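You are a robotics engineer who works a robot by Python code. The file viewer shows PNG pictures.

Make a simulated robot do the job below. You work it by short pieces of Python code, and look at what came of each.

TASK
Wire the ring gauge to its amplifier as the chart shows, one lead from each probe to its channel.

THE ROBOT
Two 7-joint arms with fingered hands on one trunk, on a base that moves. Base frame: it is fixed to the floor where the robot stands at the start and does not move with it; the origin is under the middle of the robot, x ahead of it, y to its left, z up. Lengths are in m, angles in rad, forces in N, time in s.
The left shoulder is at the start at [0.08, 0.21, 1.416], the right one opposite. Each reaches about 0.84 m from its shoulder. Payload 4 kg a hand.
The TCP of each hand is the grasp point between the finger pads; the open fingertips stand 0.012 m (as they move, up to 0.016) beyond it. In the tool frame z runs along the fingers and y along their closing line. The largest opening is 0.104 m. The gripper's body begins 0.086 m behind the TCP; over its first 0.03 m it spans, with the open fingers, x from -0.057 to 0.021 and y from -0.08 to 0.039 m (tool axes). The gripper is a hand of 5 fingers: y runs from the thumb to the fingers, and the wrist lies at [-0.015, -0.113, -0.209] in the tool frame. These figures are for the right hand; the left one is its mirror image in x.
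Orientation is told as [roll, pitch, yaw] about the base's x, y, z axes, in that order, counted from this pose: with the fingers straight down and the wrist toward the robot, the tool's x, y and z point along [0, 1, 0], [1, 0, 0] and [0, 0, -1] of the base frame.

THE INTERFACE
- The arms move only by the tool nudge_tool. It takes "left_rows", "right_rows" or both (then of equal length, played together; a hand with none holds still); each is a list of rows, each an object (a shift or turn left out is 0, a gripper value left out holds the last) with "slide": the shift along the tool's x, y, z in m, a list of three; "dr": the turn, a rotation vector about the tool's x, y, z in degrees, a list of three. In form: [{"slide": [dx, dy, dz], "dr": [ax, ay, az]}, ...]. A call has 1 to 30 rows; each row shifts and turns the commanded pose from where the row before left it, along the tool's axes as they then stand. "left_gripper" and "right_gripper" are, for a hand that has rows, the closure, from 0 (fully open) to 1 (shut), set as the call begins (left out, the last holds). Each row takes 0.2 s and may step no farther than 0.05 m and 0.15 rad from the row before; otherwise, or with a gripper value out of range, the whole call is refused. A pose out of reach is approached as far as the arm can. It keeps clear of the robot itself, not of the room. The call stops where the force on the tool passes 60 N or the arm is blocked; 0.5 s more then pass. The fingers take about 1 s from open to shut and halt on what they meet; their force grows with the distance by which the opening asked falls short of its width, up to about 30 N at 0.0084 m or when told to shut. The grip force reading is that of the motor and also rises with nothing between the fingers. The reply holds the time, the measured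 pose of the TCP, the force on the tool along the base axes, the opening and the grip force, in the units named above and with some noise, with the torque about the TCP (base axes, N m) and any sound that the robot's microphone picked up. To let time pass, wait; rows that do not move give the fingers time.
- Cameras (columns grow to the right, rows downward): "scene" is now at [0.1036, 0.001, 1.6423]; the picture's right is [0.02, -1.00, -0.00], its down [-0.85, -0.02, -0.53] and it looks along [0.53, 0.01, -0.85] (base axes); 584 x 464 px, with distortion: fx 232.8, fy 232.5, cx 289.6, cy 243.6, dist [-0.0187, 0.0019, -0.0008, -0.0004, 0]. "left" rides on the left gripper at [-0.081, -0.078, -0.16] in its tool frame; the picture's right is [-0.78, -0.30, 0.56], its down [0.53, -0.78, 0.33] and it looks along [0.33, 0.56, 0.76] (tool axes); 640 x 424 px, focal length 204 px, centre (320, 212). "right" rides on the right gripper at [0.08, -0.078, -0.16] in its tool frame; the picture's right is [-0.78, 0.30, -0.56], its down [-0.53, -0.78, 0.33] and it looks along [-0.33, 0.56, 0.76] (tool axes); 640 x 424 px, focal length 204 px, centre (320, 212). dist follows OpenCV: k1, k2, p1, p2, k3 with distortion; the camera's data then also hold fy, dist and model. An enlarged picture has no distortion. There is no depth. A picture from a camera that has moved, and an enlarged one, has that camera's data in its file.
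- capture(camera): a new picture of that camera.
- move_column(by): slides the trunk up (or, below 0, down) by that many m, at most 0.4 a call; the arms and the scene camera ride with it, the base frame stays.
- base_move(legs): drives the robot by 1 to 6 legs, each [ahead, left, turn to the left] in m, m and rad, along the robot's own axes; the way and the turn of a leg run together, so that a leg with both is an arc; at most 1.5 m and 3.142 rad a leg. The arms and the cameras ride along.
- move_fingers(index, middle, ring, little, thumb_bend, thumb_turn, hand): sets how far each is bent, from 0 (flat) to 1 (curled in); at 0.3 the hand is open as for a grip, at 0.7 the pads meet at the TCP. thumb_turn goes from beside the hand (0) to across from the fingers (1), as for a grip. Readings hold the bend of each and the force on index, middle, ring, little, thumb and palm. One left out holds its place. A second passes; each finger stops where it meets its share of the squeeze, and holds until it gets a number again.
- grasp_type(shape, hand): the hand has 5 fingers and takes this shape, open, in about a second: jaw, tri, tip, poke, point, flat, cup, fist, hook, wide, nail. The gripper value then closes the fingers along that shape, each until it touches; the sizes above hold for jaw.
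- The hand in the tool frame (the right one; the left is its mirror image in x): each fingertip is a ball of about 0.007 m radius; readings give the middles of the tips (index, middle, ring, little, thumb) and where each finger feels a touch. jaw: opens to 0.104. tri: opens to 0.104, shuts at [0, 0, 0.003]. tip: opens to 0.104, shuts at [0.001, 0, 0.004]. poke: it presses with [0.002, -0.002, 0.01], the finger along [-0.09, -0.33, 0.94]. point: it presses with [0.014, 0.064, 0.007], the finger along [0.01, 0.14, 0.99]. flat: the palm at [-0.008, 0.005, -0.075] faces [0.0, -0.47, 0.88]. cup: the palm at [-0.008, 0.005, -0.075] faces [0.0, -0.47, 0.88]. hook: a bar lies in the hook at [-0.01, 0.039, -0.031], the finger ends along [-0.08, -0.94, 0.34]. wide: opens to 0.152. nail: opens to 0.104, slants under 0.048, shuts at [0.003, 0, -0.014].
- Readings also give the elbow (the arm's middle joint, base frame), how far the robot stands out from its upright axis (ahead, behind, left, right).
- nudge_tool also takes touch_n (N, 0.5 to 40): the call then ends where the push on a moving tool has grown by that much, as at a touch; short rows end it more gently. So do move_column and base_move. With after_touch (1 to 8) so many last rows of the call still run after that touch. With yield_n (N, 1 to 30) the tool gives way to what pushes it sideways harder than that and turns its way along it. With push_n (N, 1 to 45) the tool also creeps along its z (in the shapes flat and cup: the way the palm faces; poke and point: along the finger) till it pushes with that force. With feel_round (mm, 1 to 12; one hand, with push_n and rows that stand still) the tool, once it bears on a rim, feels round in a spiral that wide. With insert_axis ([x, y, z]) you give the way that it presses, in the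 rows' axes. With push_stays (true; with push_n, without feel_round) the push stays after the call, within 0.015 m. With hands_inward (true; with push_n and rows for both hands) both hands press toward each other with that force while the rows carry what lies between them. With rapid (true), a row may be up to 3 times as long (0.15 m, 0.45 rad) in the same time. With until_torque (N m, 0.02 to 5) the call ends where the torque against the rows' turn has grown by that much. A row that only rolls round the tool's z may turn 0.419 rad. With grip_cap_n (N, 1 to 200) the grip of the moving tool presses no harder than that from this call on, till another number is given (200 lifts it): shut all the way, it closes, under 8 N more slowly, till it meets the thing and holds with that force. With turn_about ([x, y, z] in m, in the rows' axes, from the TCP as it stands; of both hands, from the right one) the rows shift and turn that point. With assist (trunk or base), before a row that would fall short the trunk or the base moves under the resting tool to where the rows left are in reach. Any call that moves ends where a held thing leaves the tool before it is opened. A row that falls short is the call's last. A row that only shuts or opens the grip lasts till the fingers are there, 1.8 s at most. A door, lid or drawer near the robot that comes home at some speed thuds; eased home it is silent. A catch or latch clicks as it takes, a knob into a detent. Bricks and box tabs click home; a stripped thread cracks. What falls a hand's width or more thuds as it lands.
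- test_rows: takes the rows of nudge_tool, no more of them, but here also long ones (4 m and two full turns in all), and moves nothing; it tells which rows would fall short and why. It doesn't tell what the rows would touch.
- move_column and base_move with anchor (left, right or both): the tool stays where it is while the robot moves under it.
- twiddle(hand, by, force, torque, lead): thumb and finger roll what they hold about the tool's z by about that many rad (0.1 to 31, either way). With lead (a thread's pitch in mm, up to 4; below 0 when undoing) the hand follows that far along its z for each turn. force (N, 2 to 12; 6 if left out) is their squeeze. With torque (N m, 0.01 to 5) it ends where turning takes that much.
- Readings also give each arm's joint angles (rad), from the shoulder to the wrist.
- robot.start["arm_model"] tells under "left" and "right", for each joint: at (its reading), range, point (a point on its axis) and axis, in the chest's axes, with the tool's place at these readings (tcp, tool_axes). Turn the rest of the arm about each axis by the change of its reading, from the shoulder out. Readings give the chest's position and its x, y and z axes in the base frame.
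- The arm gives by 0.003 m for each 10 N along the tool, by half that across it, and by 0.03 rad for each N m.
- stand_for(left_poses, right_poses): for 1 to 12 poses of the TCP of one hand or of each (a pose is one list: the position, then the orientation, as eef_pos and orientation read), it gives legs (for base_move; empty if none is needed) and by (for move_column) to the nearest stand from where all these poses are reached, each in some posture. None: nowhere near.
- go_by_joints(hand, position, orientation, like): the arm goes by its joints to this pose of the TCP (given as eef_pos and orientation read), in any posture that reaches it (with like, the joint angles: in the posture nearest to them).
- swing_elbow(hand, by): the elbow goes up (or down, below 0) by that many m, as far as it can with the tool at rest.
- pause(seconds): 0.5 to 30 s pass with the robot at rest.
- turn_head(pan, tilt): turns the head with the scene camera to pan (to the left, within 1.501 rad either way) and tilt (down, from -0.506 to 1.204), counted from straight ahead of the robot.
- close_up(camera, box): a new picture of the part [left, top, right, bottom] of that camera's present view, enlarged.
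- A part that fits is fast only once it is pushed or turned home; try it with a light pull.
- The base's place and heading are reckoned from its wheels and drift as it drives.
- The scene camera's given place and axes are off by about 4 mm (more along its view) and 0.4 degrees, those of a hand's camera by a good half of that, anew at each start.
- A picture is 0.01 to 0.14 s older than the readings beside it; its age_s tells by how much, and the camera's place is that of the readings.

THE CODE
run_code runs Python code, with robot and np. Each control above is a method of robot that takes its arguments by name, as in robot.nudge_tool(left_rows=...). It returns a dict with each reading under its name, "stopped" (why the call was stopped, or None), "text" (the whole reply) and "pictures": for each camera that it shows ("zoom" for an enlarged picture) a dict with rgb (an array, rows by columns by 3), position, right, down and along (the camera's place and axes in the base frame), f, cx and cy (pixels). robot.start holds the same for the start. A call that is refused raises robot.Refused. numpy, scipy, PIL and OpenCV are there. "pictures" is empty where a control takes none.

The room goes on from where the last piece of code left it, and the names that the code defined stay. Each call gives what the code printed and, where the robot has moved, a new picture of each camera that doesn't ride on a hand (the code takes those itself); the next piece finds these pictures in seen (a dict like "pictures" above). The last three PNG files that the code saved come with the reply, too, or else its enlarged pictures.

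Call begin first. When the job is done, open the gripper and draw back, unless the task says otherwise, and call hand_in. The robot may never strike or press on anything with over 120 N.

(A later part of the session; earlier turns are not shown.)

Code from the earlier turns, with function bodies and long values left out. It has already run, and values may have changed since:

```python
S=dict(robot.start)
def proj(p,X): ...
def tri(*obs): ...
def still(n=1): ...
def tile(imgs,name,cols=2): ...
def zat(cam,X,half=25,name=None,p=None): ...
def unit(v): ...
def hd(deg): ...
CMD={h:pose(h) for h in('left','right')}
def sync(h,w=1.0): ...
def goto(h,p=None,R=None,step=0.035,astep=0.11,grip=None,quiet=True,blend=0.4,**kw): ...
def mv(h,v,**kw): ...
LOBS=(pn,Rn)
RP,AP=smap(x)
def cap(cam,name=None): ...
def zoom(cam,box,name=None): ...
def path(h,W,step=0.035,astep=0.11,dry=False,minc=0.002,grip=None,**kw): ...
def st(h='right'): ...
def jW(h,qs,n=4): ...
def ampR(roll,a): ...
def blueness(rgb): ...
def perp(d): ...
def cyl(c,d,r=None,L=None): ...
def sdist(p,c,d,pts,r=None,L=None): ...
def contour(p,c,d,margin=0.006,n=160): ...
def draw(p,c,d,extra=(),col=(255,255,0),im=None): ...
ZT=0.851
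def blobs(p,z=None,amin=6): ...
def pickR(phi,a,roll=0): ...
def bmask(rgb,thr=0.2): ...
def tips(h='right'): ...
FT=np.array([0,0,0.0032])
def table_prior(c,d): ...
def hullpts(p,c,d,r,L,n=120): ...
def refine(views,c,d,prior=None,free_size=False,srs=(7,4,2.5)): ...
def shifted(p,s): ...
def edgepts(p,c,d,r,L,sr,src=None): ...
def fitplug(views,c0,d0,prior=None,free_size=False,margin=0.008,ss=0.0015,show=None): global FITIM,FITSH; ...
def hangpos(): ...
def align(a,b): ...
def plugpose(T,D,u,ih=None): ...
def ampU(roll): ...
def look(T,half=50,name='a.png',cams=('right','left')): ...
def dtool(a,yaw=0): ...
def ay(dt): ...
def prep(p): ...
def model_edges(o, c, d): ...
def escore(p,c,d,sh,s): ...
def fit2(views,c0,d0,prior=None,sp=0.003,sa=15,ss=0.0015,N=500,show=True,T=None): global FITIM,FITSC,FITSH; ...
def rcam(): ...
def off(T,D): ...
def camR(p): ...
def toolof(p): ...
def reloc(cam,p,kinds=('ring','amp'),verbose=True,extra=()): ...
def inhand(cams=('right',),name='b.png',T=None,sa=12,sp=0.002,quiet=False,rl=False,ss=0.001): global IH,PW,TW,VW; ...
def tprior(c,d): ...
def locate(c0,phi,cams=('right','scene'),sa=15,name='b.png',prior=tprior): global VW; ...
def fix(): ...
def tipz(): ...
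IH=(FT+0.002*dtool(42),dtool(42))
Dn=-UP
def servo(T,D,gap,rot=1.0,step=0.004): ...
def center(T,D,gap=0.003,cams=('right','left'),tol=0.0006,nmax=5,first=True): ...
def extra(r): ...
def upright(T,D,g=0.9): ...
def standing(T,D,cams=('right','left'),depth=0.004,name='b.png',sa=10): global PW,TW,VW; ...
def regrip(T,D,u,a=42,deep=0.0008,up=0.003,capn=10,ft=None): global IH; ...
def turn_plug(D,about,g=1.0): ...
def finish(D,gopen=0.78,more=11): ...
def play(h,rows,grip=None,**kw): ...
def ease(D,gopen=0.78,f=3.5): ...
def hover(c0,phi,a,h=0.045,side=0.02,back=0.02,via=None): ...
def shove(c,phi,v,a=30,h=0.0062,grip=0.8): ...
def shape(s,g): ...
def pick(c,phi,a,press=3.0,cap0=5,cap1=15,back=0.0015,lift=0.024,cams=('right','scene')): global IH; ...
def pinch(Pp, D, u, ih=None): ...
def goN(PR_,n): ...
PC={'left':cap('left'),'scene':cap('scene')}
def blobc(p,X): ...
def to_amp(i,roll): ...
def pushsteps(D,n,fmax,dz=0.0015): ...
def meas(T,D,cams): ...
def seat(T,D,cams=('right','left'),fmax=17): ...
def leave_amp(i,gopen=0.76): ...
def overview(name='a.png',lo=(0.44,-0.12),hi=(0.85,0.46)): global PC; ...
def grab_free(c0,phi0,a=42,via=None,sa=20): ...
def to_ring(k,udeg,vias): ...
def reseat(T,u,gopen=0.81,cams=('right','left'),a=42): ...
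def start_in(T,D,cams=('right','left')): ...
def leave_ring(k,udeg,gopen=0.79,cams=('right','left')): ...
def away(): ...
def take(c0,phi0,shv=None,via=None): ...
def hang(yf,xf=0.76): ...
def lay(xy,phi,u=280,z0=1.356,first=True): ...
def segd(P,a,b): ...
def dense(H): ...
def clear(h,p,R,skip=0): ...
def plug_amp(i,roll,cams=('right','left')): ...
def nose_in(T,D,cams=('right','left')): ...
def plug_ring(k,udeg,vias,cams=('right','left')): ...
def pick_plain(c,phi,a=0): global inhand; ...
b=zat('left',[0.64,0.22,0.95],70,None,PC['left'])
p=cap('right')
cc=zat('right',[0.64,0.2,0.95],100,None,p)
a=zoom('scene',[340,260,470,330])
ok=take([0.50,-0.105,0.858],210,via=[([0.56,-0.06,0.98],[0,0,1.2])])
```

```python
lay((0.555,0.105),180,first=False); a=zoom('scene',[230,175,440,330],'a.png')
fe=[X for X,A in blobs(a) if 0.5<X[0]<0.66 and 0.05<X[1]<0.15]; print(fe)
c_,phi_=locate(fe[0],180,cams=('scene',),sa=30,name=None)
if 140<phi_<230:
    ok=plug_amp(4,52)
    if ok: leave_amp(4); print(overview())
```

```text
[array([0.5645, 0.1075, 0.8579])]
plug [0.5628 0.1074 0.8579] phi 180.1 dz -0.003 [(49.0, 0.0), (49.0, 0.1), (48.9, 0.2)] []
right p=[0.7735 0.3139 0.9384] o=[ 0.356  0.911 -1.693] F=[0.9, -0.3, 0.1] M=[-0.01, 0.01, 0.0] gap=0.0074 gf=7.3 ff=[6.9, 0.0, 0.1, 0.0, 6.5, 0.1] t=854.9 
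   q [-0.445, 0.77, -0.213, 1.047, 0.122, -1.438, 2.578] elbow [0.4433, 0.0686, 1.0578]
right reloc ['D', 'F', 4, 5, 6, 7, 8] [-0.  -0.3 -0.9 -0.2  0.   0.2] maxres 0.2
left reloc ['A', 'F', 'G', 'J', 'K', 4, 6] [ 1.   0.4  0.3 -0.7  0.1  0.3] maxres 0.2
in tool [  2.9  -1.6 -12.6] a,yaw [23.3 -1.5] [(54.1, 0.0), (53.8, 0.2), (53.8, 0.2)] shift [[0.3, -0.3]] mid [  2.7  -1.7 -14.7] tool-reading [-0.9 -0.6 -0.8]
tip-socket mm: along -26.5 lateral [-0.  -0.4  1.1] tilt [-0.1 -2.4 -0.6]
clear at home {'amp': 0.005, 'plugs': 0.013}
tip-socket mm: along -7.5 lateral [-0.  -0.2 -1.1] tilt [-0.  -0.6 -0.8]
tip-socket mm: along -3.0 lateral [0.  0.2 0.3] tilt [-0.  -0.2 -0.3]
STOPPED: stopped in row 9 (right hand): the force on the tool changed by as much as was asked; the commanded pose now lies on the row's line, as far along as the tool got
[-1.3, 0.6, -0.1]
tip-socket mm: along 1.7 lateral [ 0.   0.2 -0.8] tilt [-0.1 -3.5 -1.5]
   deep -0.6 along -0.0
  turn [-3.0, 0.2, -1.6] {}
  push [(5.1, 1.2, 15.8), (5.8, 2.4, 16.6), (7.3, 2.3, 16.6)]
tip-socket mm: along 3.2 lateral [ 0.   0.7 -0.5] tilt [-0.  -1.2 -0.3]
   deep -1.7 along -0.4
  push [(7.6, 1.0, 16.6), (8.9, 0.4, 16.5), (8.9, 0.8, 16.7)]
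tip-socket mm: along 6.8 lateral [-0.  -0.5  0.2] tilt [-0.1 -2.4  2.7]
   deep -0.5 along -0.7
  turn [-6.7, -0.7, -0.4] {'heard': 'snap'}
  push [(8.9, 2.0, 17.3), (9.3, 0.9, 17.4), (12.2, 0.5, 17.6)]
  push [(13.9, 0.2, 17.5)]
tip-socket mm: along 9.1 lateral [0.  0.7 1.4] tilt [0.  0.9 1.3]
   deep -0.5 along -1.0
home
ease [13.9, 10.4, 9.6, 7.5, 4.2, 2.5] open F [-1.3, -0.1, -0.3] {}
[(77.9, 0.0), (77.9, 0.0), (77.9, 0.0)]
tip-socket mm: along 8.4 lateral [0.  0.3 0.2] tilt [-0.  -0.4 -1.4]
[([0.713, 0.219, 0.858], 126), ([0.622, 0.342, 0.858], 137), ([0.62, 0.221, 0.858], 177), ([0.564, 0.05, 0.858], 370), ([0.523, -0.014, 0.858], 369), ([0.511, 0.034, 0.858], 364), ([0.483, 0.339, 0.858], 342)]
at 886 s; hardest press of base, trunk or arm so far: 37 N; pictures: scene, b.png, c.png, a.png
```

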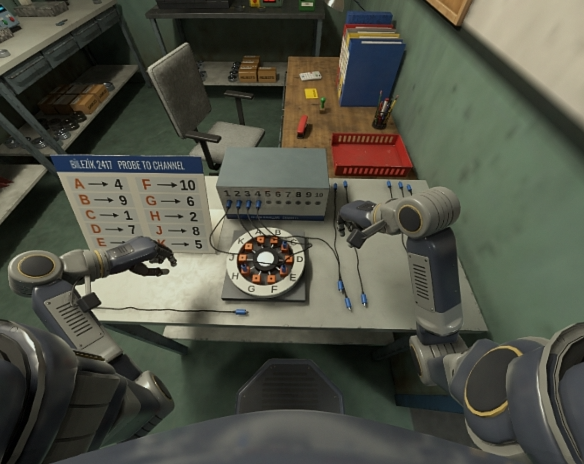

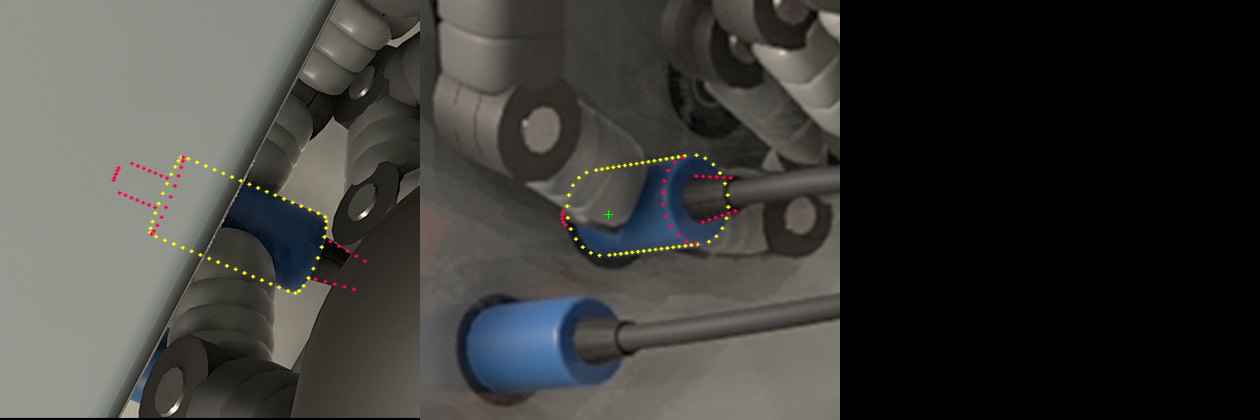

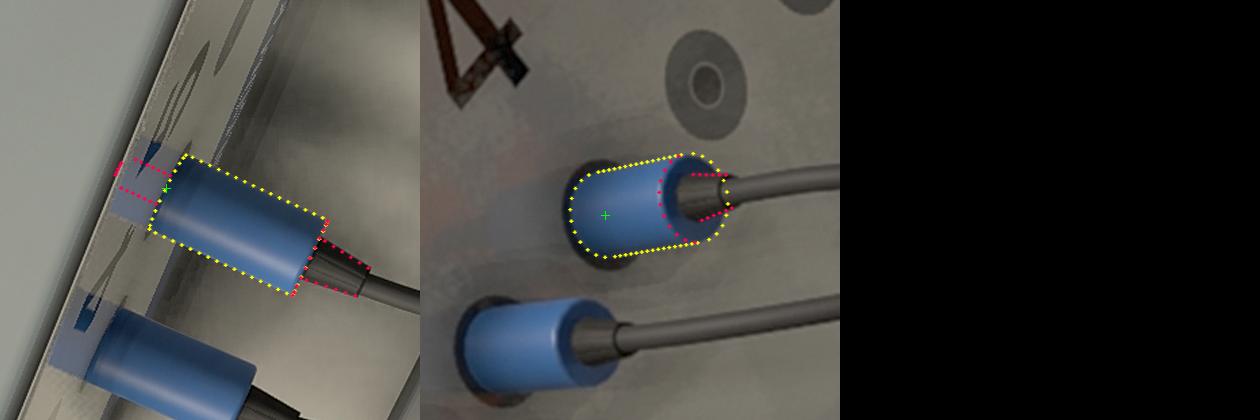

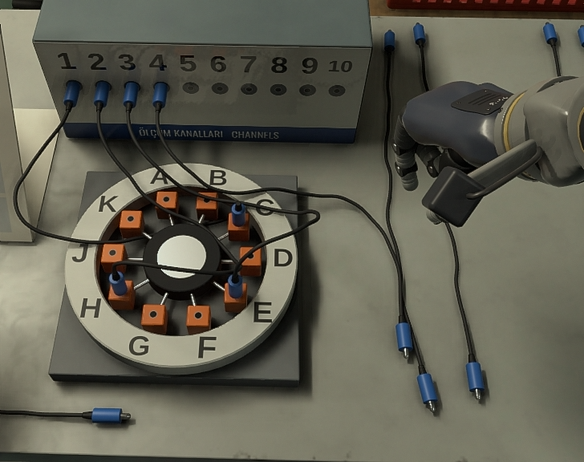

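```python
def free_pick(c0,phi0,shv=None):
    c0=np.array(c0,float); hover(c0,phi0,42,side=-0.03,h=0.05,via=[([0.59,0.05,0.98],[0,0,1.2])])
    c,phi=locate(c0,phi0,name=None,sa=25)
    if shv is not None:
        shove(c,phi,shv,a=42,grip=0.79); mv('right',[0.014,-0.03,0.015])
        c,phi=locate(c+np.array(shv),phi-15*np.sign(shv[1]),name='a.png',sa=22)
    return pick(c,phi,42,press=4,cap0=6,cap1=12,back=0.002)
ok=free_pick([0.564,0.05,0.858],184,[0,0.026,0])
LPARK=(LOBS[0]+[-0.03,0.13,0.03],LOBS[1])
def left_to(PR_):
    sync('left'); path('left',[PR_],step=0.03); PC['left']=cap('left')
if ok:
    left_to(LPARK)
    P,R=CMD['right']; u=hd(122)
    W=[(P+[0,0,0.08],R),plugpose([0.60,0.12,1.08],Dn,hd(190)),plugpose([0.68,0.30,1.14],Dn,hd(150)),plugpose([0.735,0.34,1.08],Dn,hd(140)),plugpose([0.72,0.32,0.99],Dn,hd(130)),plugpose(RP['A']+[0,0,0.04],Dn,u),plugpose(RP['A']+[0,0,-0.009],Dn,u)]
    print(path('right',W,dry=True))
```

```text
plug [0.5657 0.05   0.8568] phi 181.0 dz 0.018 [(81.1, 0.0), (81.1, 0.0), (81.1, 0.0)] [[-0.7, -2.0]]
[0.0, -0.2, -0.2]
plug [0.5645 0.0742 0.8566] phi 167.7 dz 0.018 [(94.0, 0.0), (94.0, 0.0), (94.0, 0.0)] [[0.6, -0.6]]
STOPPED: stopped in row 8 (right hand): the force on the tool changed by as much as was asked; the commanded pose now lies on the row's line, as far along as the tool got
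down [-0.7, -0.1, 7.5] [4.2, 0.0, 0.0, 0.1, 3.6, 0.0] [7.2, 8.1]
shut [0.5, -1.2, 6.8] [4.7, 0.1, 0.0, 0.1, 6.0, 0.0] 0.0035
LOST
at 907 s; hardest press of base, trunk or arm so far: 37 N; pictures: scene, a.png
```

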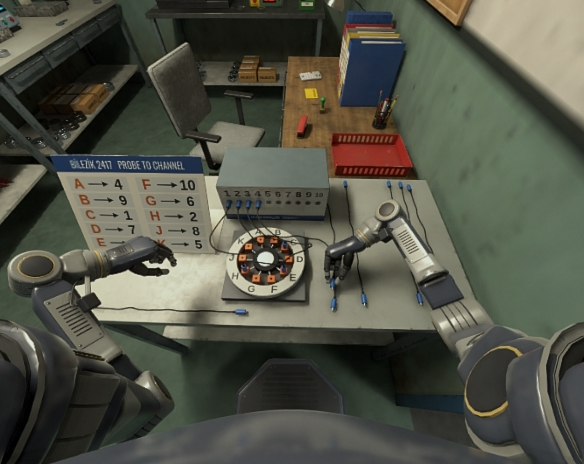

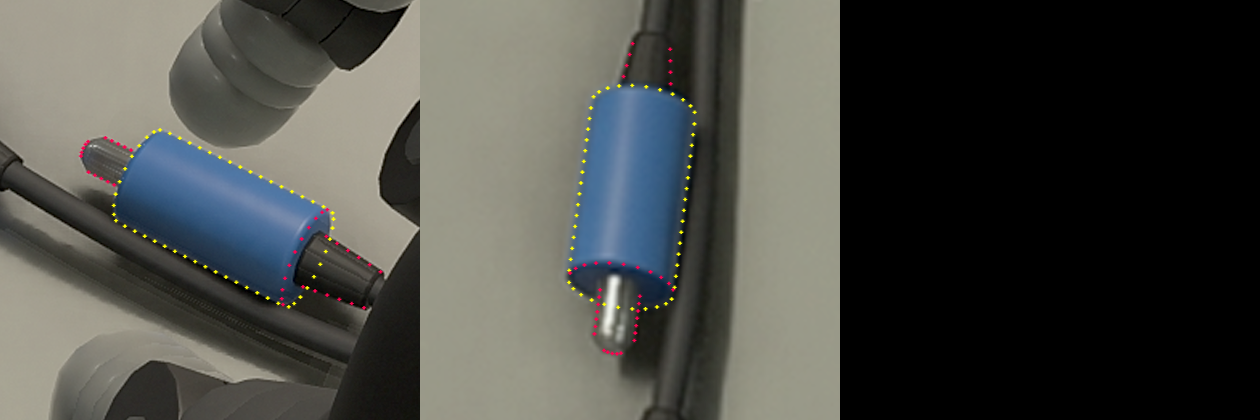

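```python
play('right',still(2),grip=0.79); mv('right',[0.02,-0.04,0.04],step=0.015); fix()
a=zoom('scene',[290,235,400,323],'a.png'); print([(X.round(3).tolist(),round(A)) for X,A in blobs(a)])
```

```text
[([0.56, 0.074, 0.858], 357), ([0.523, -0.014, 0.858], 376), ([0.509, 0.073, 0.858], 364)]
at 910 s; hardest press of base, trunk or arm so far: 37 N; pictures: scene, a.png
```

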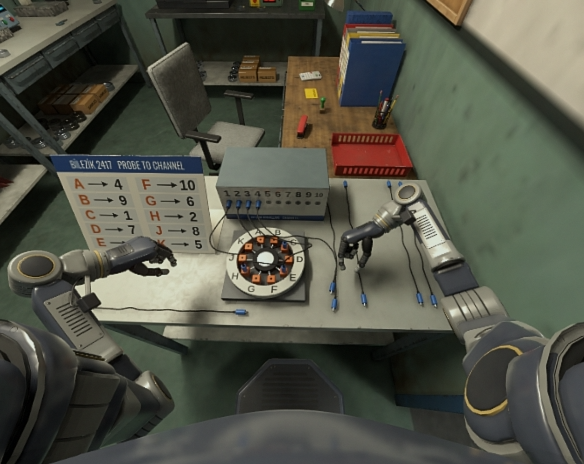

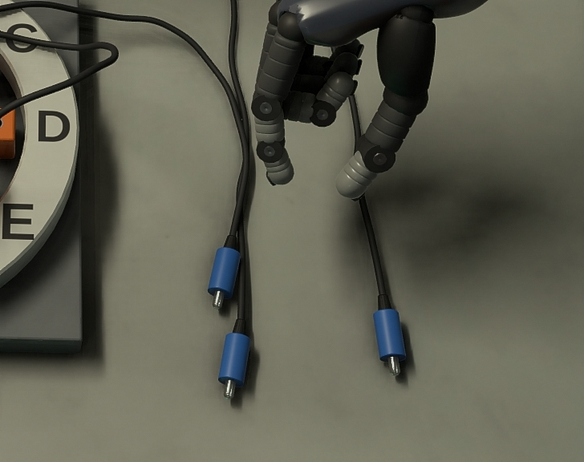

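```python
c0=np.array([0.509,0.073,0.858]); hover(c0,172,30,side=-0.025)
c,phi=locate(c0,172,name=None)
shove(c+[-0.002,0,0],phi,[0,-0.05,0]); mv('right',[0.04,0.0,0.02])
a=zoom('scene',[290,235,400,323],'a.png'); print([(X.round(3).tolist(),round(A)) for X,A in blobs(a)])
```

```text
plug [0.5103 0.0727 0.8571] phi 165.6 dz 0.025 [(83.8, 0.0), (83.8, 0.0), (83.8, 0.0)] [[-0.0, -2.1]]
[0.0, -0.7, 0.4]
[([0.552, 0.04, 0.858], 370), ([0.523, -0.014, 0.858], 372), ([0.506, 0.026, 0.858], 379)]
at 921 s; hardest press of base, trunk or arm so far: 37 N; pictures: scene, a.png
```

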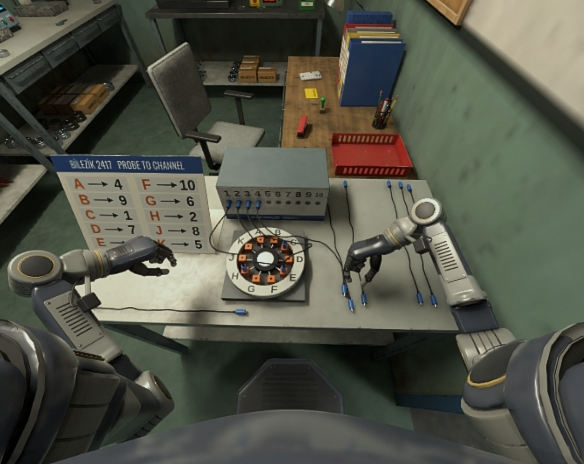

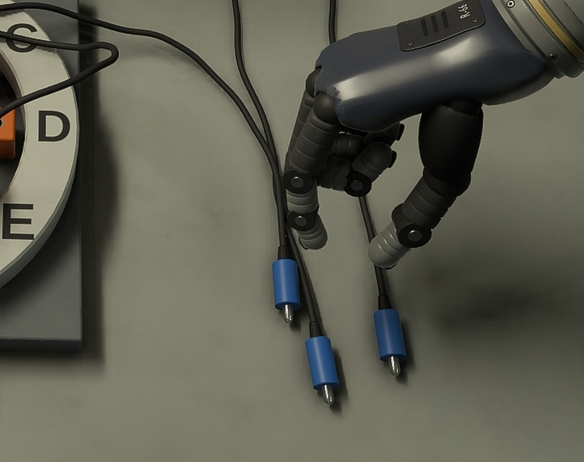

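```python
c0=np.array([0.552,0.04,0.858]); hover(c0,180,42,side=-0.03,h=0.05)
c,phi=locate(c0,180,name=None,sa=20)
shove(c+[0.002,0,0],phi,[0,0.045,0],a=42,h=0.0095,grip=0.79); mv('right',[0.014,-0.03,0.015])
a=zoom('scene',[290,235,400,323],'a.png'); print([(X.round(3).tolist(),round(A)) for X,A in blobs(a)])
```

```text
plug [0.5528 0.039  0.8569] phi 177.6 dz 0.011 [(84.8, 0.0), (84.8, 0.0), (84.8, 0.1)] [[0.2, -1.0]]
[-0.1, -0.6, -0.2]
[([0.543, 0.021, 0.858], 384), ([0.523, -0.014, 0.858], 378), ([0.509, 0.008, 0.858], 392)]
at 931 s; hardest press of base, trunk or arm so far: 37 N; pictures: scene, a.png
```

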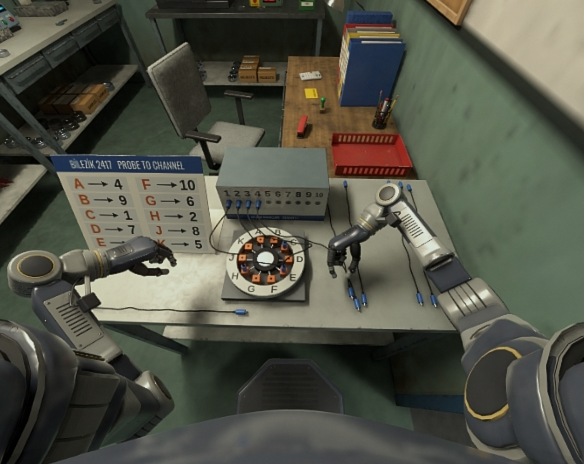

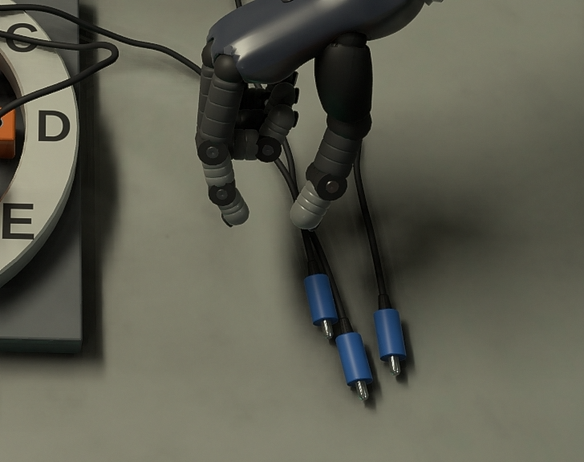

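```python
c,phi=locate([0.543,0.021,0.858],184,name=None,sa=20)
def corral(c,phi,v,h=0.0085,a=42,phi2=None):
    Rp=pickR(phi,a); tgt=c-0.002*hd(phi)-Rp@FT; v=np.array(v,float)
    fix(); goto('right',tgt+[0,0,0.025],Rp,grip=0.79,blend=0); fix()
    r=goto('right',tgt+[0,0,h],Rp,step=0.004,blend=0,touch_n=4); print(S['right_contact_force'],tipz()[0])
    R2=pickR(phi if phi2 is None else phi2,a); goto('right',c-0.002*hd(phi)-R2@FT+[0,0,h]+v,R2,step=0.003,astep=0.02,blend=0); play('right',still(1))
    out=locate(c+v-unit(v)*0.005,phi if phi2 is None else phi2,name=None,sa=22); tile([x['rgb'] for x in VW],'a.png'); return out
c,phi=corral(c,phi,[0,0.045,0],phi2=175)
```

```text
plug [0.5437 0.0214 0.8571] phi 184.8 dz 0.006 [(82.2, 0.0), (82.2, 0.0), (82.2, 0.1)] [[-0.5, -1.0]]
[0.0, -0.5, -0.6] [13.4, 14.3]
plug [0.542  0.0526 0.8577] phi 175.0 dz 0.015 [(63.5, 0.0), (63.5, 0.1), (63.5, 0.1)] [[-1.1, -1.2]]
at 937 s; hardest press of base, trunk or arm so far: 37 N; pictures: scene, a.png
```

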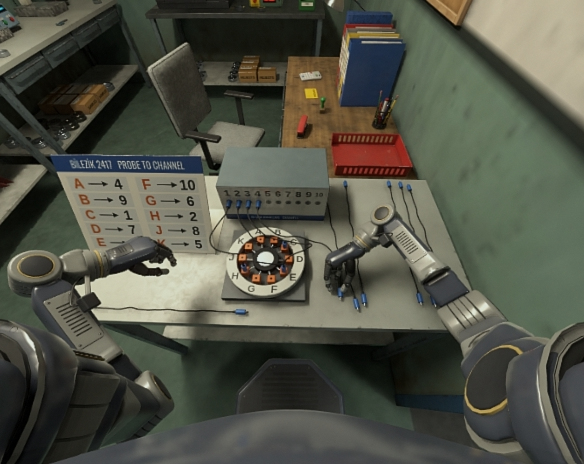

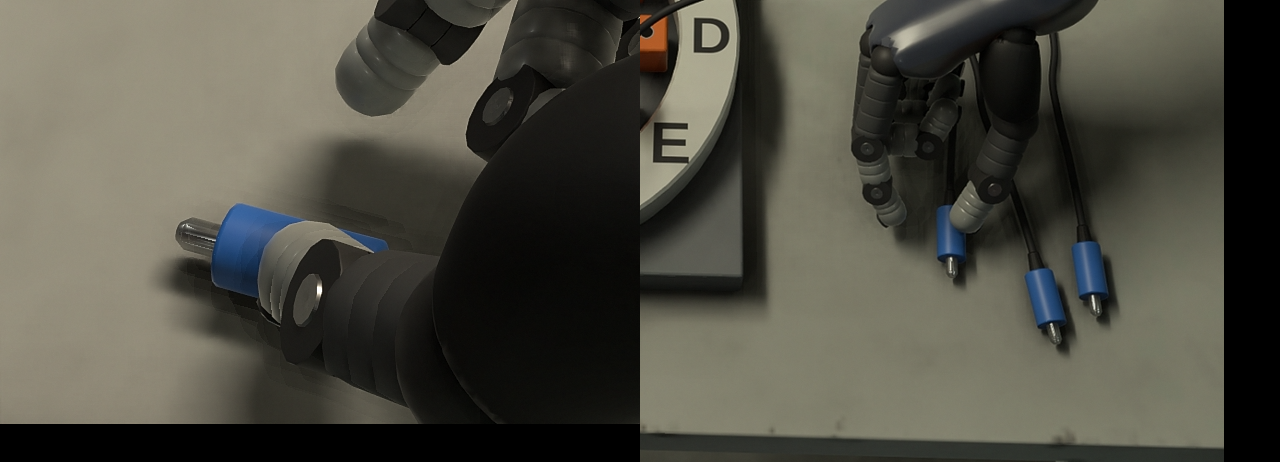

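```python
def pick_here(c,phi,a=42,press=4,cap0=6,cap1=12,back=0.002,cams=('right','scene')):
    global IH
    fix(); P,R=CMD['right']; Rp=pickR(phi,a); dd=hd(phi); g=P+R@FT
    g2=g+dd*((c-back*dd-g)@dd); s=hd(phi+90); lat=(c-g2)@s
    g2=g2+s*np.sign(lat)*max(abs(lat)-0.009,0)
    goto('right',g2-Rp@FT,Rp,step=0.003,astep=0.02,blend=0)
    r=mv('right',[0,0,-0.014],step=0.0012,touch_n=3,blend=0)
    for i in range(4):
        if S['right_contact_force'][2]>press: break
        r=mv('right',[0,0,-0.001],blend=0)
    print('down',S['right_contact_force'],S['right_finger forces'],tipz()[0])
    r=play('right',still(3),grip=1.0,grip_cap_n=cap0); print('shut',S['right_contact_force'],S['right_finger forces'],S['right_finger_gap'])
    r=mv('right',[0,0,0.024],step=0.006,blend=0)
    if r['stopped'] or S['right_finger_gap']<0.004: print('LOST'); return False
    r=play('right',still(3),grip=1.0,grip_cap_n=cap1); print('held',S['right_finger forces'],S['right_finger_gap'])
    IH=(FT+back*dtool(a),dtool(a)); inhand(cams); CMD['right']=TW; return True
ok=pick_here(c,phi)
if ok:
    left_to(LPARK)
    P,R=CMD['right']; u=hd(122)
    W=[(P+[0,0,0.08],R),plugpose([0.60,0.12,1.08],Dn,hd(190)),plugpose([0.68,0.30,1.14],Dn,hd(150)),plugpose([0.735,0.335,1.08],Dn,hd(140)),plugpose([0.72,0.32,0.99],Dn,hd(130)),plugpose(RP['A']+[0,0,0.04],Dn,u),plugpose(RP['A']+[0,0,-0.009],Dn,u)]
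    print(path('right',W,dry=True))
```

```text
STOPPED: stopped in row 4 (right hand): the force on the tool changed by as much as was asked; the commanded pose now lies on the row's line, as far along as the tool got
down [1.2, -2.6, 4.9] [0.0, 0.0, 0.0, 0.0, 5.0, 0.0] [13.1, 14.5]
shut [-0.2, -1.3, 4.2] [0.1, 0.1, 0.0, 0.0, 5.0, 0.1] 0.0031
STOPPED: stopped in row 3 (right hand): the held thing left the tool; the commanded pose is now the measured one
LOST
at 944 s; hardest press of base, trunk or arm so far: 37 N; pictures: scene, 1680_zoom.png, 1684_zoom.png
```

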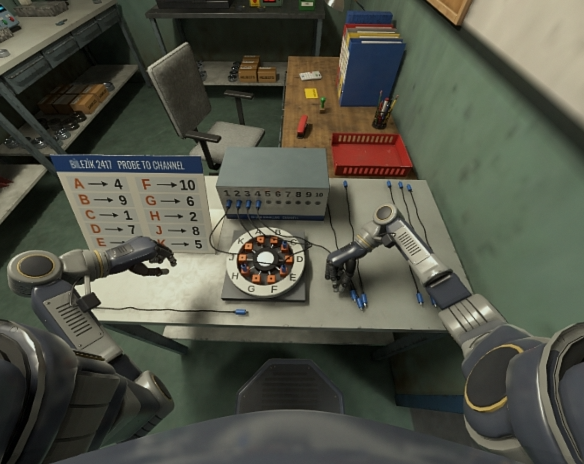

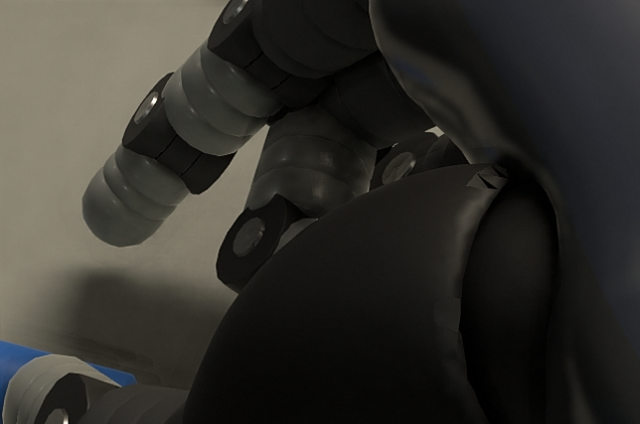

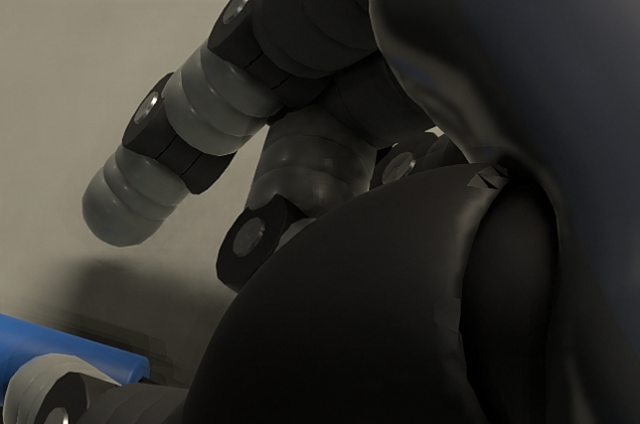

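```python
play('right',still(2),grip=0.79); mv('right',[0.014,-0.02,0.02],step=0.015); fix()
a=zoom('scene',[290,235,400,323]); B=[X for X,A in blobs(a)]; print(B)
fe=max([X for X in B if X[1]>-0.005],key=lambda X:X[0])
c,phi=locate(fe,184,name=None,sa=20)
c,phi=corral(c,phi,[0,0.062-c[1]+0.012,0],h=0.0072,phi2=175)
def settle_down(phi,c,a=42,back=0.002):
    fix(); P,R=CMD['right']; Rp=pickR(phi,a); dd=hd(phi); g=P+R@FT
    goto('right',g+dd*((c-back*dd-g)@dd)-Rp@FT,Rp,step=0.003,astep=0.02,blend=0)
    s=hd(phi+90)*np.sign((c-g)@hd(phi+90))
    r=mv('right',s*0.009+[0,0,-0.007],step=0.0012,touch_n=3,blend=0)
    print(S['right_contact_force'],S['right_finger forces'],tipz()[0])
    return locate(c,phi,name=None,sa=15)
c,phi=settle_down(phi,c); tile([x['rgb'] for x in VW],'b.png')
```

```text
[]
Traceback (most recent call last):
  File "code114", line 4, in <module>
    fe=max([X for X in B if X[1]>-0.005],key=lambda X:X[0])
ValueError: max() iterable argument is empty
at 946 s; hardest press of base, trunk or arm so far: 37 N; pictures: scene, 1690_zoom.png, 1691_zoom.png
```

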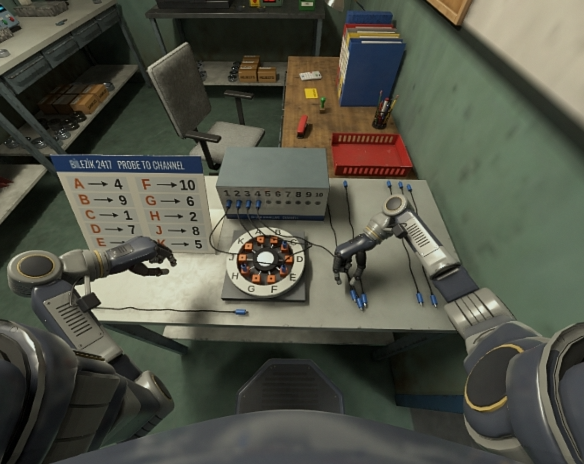

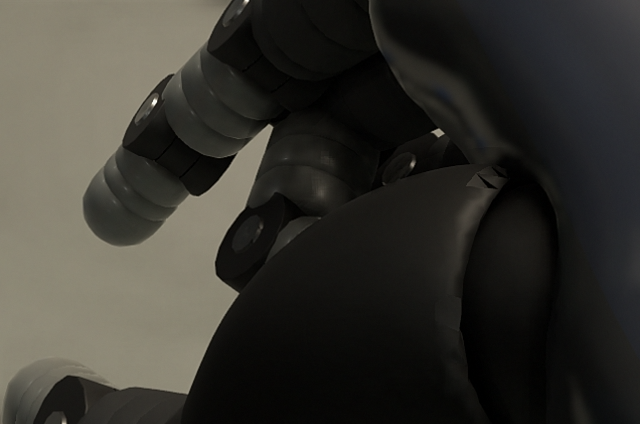

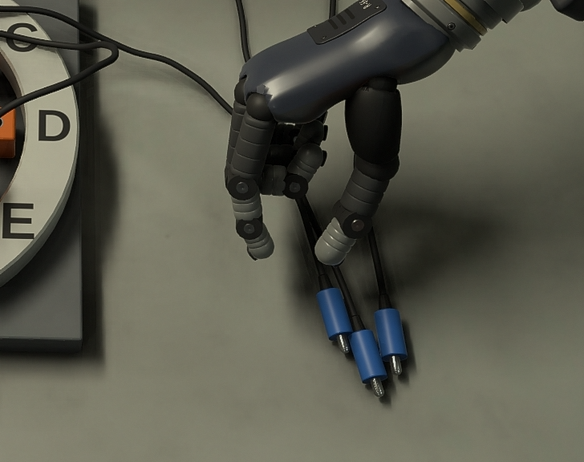

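```python
c1_,ph1=locate([0.511,0.0,0.858],186,cams=('scene',),name=None,sa=8)
Rp=pickR(180,30); g=np.array([c1_[0]-0.009,c1_[1]-0.012,ZT+0.0105])
fix(); goto('right',g+[0,0,0.03]-Rp@FT,Rp,grip=0.5,blend=0); play('right',still(2)); fix(); print(tips())
goto('right',g+[0,0,0.02]-Rp@FT,Rp,blend=0); r=goto('right',g-Rp@FT,Rp,step=0.003,blend=0,touch_n=3); print(S['right_contact_force'],tipz()[0])
mv('right',[0.004,-0.075,0],step=0.004,blend=0); mv('right',[0,0.004,0.04],step=0.012); play('right',still(1),grip=0.79); mv('right',[0.04,0.04,0.02]); fix()
a=zoom('scene',[300,240,420,330],'a.png'); print([(X.round(3).tolist(),round(A)) for X,A in blobs(a)])
```

```text
plug [0.5095 0.0002 0.8576] phi 189.4 dz -0.008 [(29.5, 0.0), (27.7, 1.7), (27.7, 1.7)] []
(array([-0.0003,  0.0333,  0.0032]), array([ 0.0003, -0.0333,  0.0025]))
[-0.3, -0.1, -0.5] [10.4, 11.2]
[([0.534, 0.015, 0.858], 368), ([0.529, -0.056, 0.858], 772), ([0.526, -0.175, 0.858], 240)]
at 958 s; hardest press of base, trunk or arm so far: 37 N; pictures: scene, a.png
```

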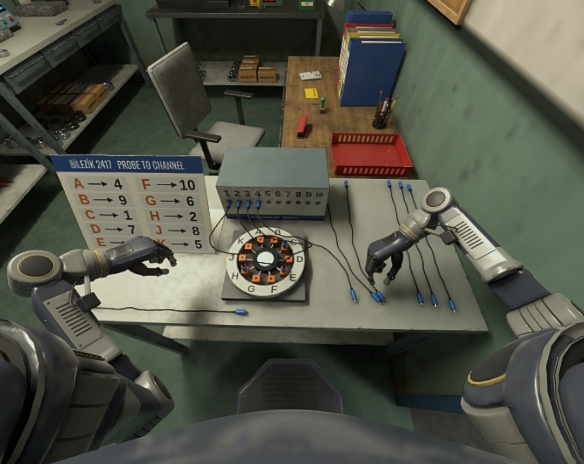

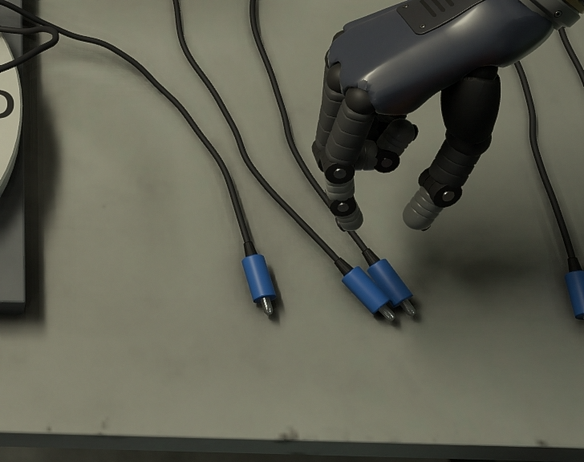

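```python
ok=grab_free([0.534,0.015,0.858],188)
if ok:
    left_to(LPARK)
    P,R=CMD['right']; u=hd(122)
    W=[(P+[0.02,0.03,0.08],R),plugpose([0.60,0.12,1.08],Dn,hd(190)),plugpose([0.68,0.30,1.14],Dn,hd(150)),plugpose([0.735,0.335,1.08],Dn,hd(140)),plugpose([0.72,0.32,0.99],Dn,hd(130)),plugpose(RP['A']+[0,0,0.04],Dn,u),plugpose(RP['A']+[0,0,-0.009],Dn,u)]
    print(path('right',W,dry=True))
```

```text
plug [0.5345 0.0144 0.8572] phi 188.7 dz 0.012 [(85.6, 0.0), (85.6, 0.0), (85.6, 0.0)] [[0.4, -0.2]]
STOPPED: stopped in row 8 (right hand): the force on the tool changed by as much as was asked; the commanded pose now lies on the row's line, as far along as the tool got
down [-0.2, 0.7, 6.1] [3.4, 0.0, 0.0, 0.1, 2.2, 0.0] [7.9, 9.1]
shut [0.9, 0.0, 6.0] [7.8, 0.0, 0.0, 0.1, 5.3, 0.1] 0.0149
held [3.9, 0.0, 0.0, 0.0, 3.9, 0.0] 0.0111
in tool [0.  1.2 6.3] a,yaw [37.9 -2.8] [(71.3, 0.0), (71.3, 0.0), (71.2, 0.0)] shift [[-1.2, -1.6]] mid [1.4 0.8 3.8] tool-reading [-0.5 -0.7 -1.7]
every row is in reach {'table': 0.024, 'chart': 0.071, 'wall': 0.261, 'ring': 0.008, 'cab': 0.224, 'chart2': 0.048, 'chart3': 0.039, 'amp': 0.077, 'plugs': 0.027}
True
at 971 s; hardest press of base, trunk or arm so far: 37 N; pictures: scene, a.png, b.png
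```

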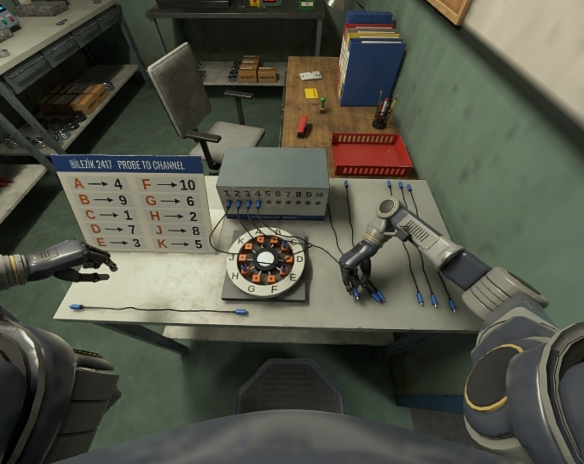

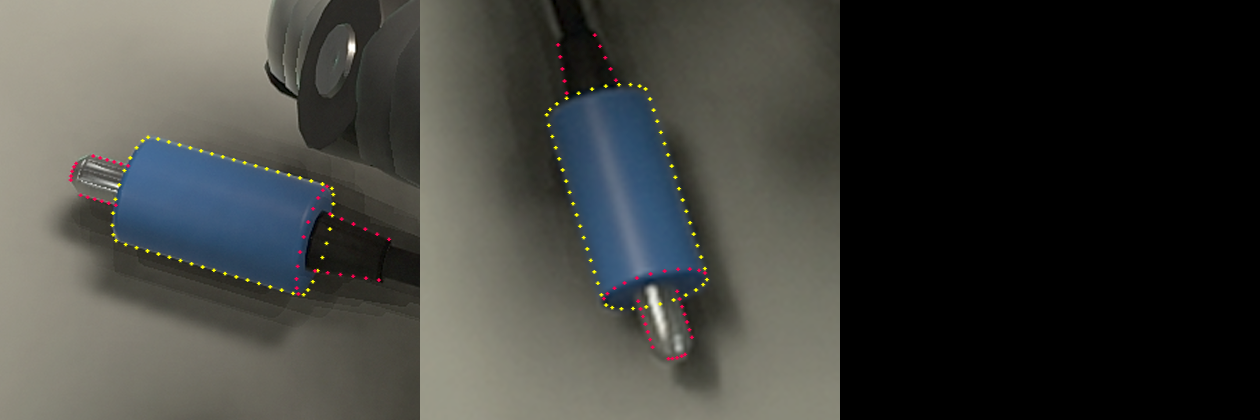

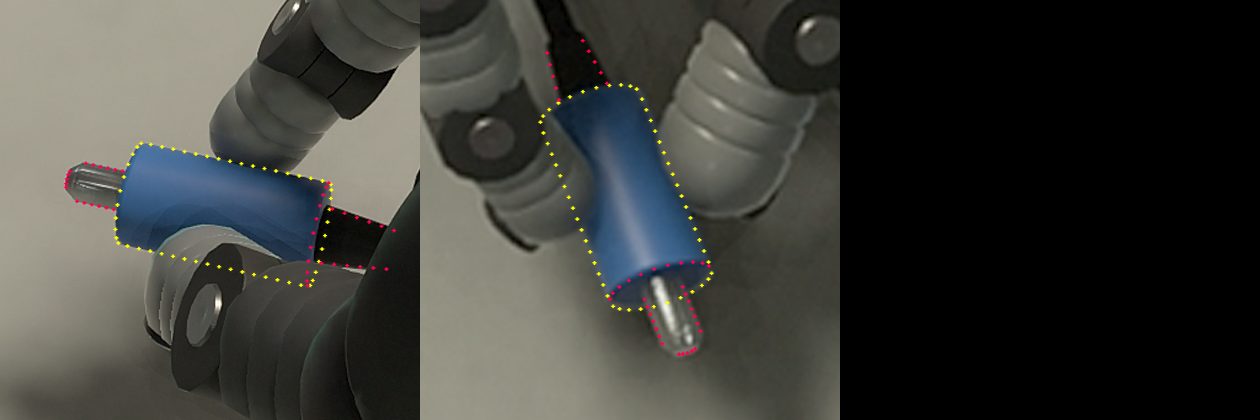

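```python
path('right',W[:3],step=0.025,astep=0.1); fix(); i1=zoom('scene',[190,130,380,300])['rgb']
path('right',W[3:6],step=0.02,astep=0.1); fix(); st()
i2=zoom('scene',[190,170,340,300])['rgb']; p=cap('right'); pl=zat('left',[0.7,0.3,0.95],60,None,PC['left'])
tile([i1,i2,p['rgb'],pl['rgb']],'a.png')
```

```text
right p=[0.6976 0.2989 0.964 ] o=[-0.913 -0.045  0.557] F=[-0.3, 0.3, -0.6] M=[0.01, 0.03, -0.01] gap=0.009 gf=5.7 ff=[4.3, 0.0, 0.0, 0.1, 4.2, 0.1] t=981.7 
   q [-0.433, 0.89, -1.203, 1.121, -0.279, -1.641, 0.536] elbow [0.4815, 0.0694, 1.091]
at 982 s; hardest press of base, trunk or arm so far: 37 N; pictures: scene, a.png
```

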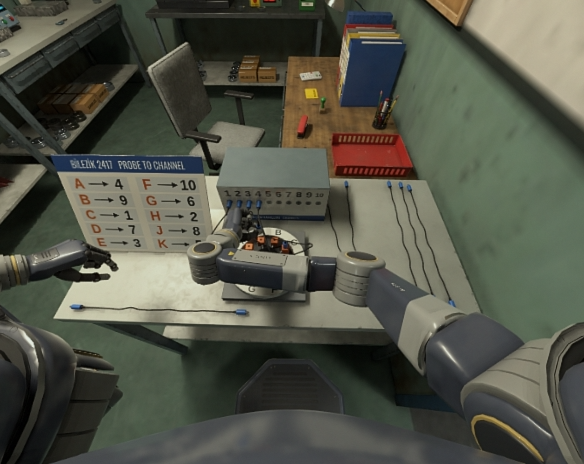

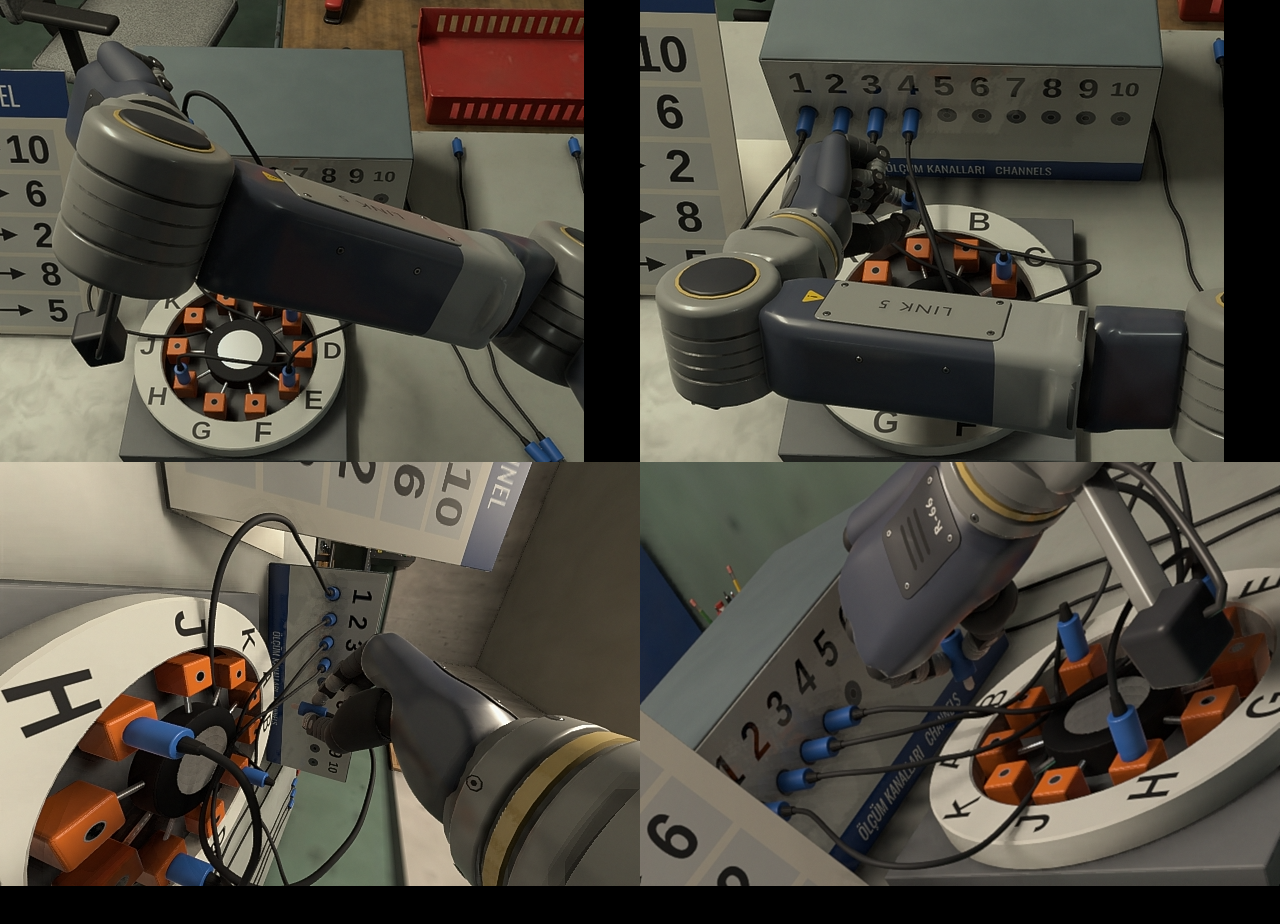

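```python
T=RP['A']; C3=('right','scene','left')
path('right',[plugpose(T+[0,0,0.016],Dn,u)],step=0.008); play('right',still(1))
inhand(C3,T=T,rl=True,sa=14); off(T,Dn);
```

```text
right reloc ['G', 'J', 'K', 6, 9, 10] [ 1.  -0.4 -1.5  0.7 -0.   1.9] maxres 0.2
scene reloc [5, 6, 7, 8, 9, 10] [-0.  -0.  -0.   0.3 -0.1 -0.5] maxres 0.2
left reloc ['J', 'K', 5] [ 0.2  0.3 -0.1 -0.2  0.3  0.6] maxres 0.1
in tool [0.2 0.6 7.1] a,yaw [33.3  0.1] [(63.1, 0.0), (62.3, 3.2), (62.2, 3.2)] shift [[-0.0, -0.2], [0.5, -0.2]] mid [1.  0.1 3.7] tool-reading [-0.9 -1.5 -0. ]
tip-socket mm: along -16.0 lateral [ 0.5 -0.6  0. ] tilt [0.4 5.4 0. ]
at 983 s; hardest press of base, trunk or arm so far: 37 N; pictures: scene, b.png
```

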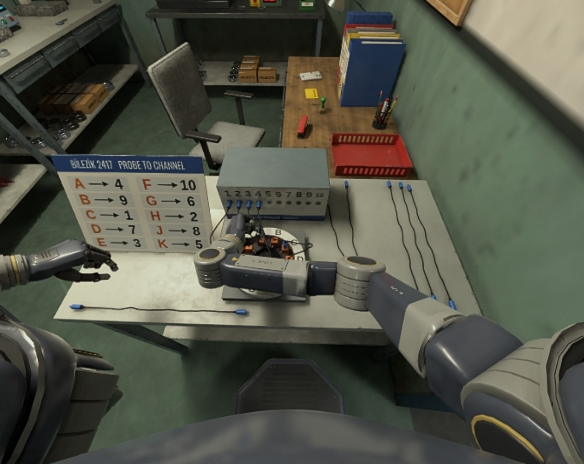

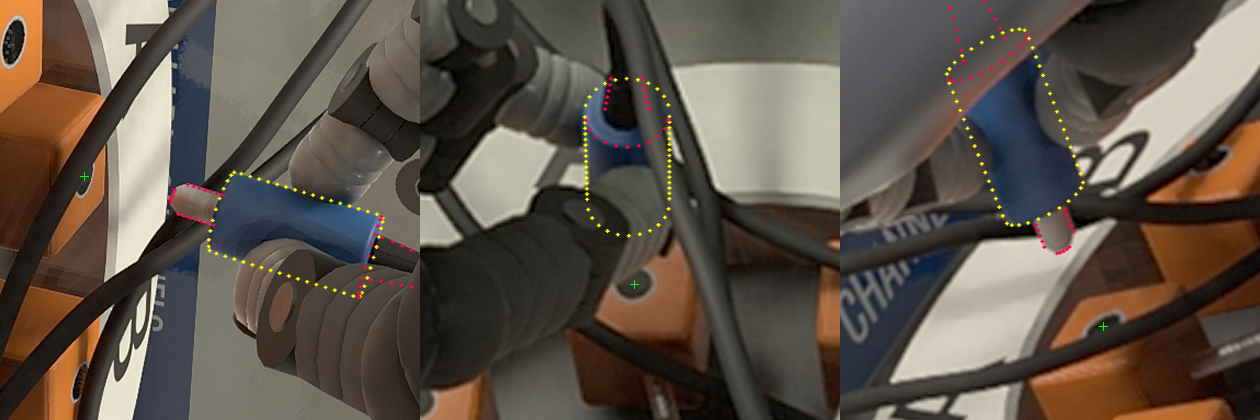

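```python
print({k_:round(v,3) for k_,v in clear('right',*plugpose(T+0.004*Dn,Dn,u)).items() if v<0.03})
ok=start_in(T,Dn,C3)
print(ok)
if ok: ok=reseat(T,u,gopen=0.79,cams=C3)
```

```text
{'ring': 0.014, 'plugs': 0.027}
tip-socket mm: along -7.8 lateral [ 0.1 -0.5  0. ] tilt [ 0.4 -0.4  0. ]
tip-socket mm: along -1.8 lateral [0.4 0.4 0. ] tilt [ 0.9 -0.9  0. ]
tip-socket mm: along -1.8 lateral [0.4 0.4 0. ] tilt [ 0.9 -0.9  0. ]
  push [(2.0, 0.6, 3.7), (1.2, 0.7, 4.8), (2.9, 0.6, 6.7)]
tip-socket mm: along 1.7 lateral [-0.7  0.5  0. ] tilt [-3.3 -2.7  0. ]
   deep -3.4 along 0.1
  push [(1.9, 0.9, 7.7), (3.9, 1.4, 7.7)]
tip-socket mm: along 2.2 lateral [ 0.3 -0.4  0. ] tilt [-2.1 -2.7  0. ]
   deep -4.8 along -0.0
  push [(4.7, 1.0, 7.8), (4.7, 1.4, 7.4)]
tip-socket mm: along 3.2 lateral [-4.4  2.5  0. ] tilt [-12.8   1.3   0. ]
   deep -4.1 along -0.5
True
[(81.1, 0.0), (81.1, 0.1), (81.1, 0.0)]
tip-socket mm: along 2.9 lateral [-0.1  0.1  0. ] tilt [-6.9  3.3  0. ]
  err [-0.3  3.1  0.5]
  err [-0.9  0.1  2.1]
  err [ 0.1  1.6 -0.3]
shut [0.4, -0.6, 0.2] [11.0, 0.1, 0.0, 0.0, 10.4, 0.1] [[0.6, 11.3, 4.5], [0.4, -11.9, 3.3]] [[0.0009, 0.0066, 0.0043], None, None, None, [0.0003, -0.0076, 0.0032]]
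tip-socket mm: along 2.9 lateral [-3.2  1.9  0. ] tilt [-9.1  3.2  0. ]
   deep 0.8 along 2.2
  turn [0.4, 2.0, -0.1] {}
  push [(1.7, 1.9, 18.6), (2.2, 2.3, 18.7), (4.4, 3.0, 18.9)]
tip-socket mm: along 2.1 lateral [ 2.1 -1.4  0. ] tilt [ 9.4 -7.   0. ]
   deep 0.2 along 1.5
  turn [-0.4, 0.8, 3.5] {}
  push [(5.9, 2.2, 18.6), (4.9, 1.3, 18.5), (8.0, 1.4, 19.7)]
tip-socket mm: along 4.0 lateral [-2.   1.1  0. ] tilt [-7.8  2.   0. ]
   deep 0.8 along 1.0
  turn [-0.2, 1.7, 7.3] {}
  push [(8.9, 1.1, 19.5), (11.1, 1.7, 19.4), (8.7, 2.0, 19.4), {'heard': 'snap'}]
  push [(10.0, 2.1, 19.9), (10.9, 1.5, 19.7)]
tip-socket mm: along 9.3 lateral [-0.5  0.2  0. ] tilt [-1.2  0.3  0. ]
   deep 0.7 along 0.4
home
at 1013 s; hardest press of base, trunk or arm so far: 37 N; pictures: scene, a.png, b.png
```

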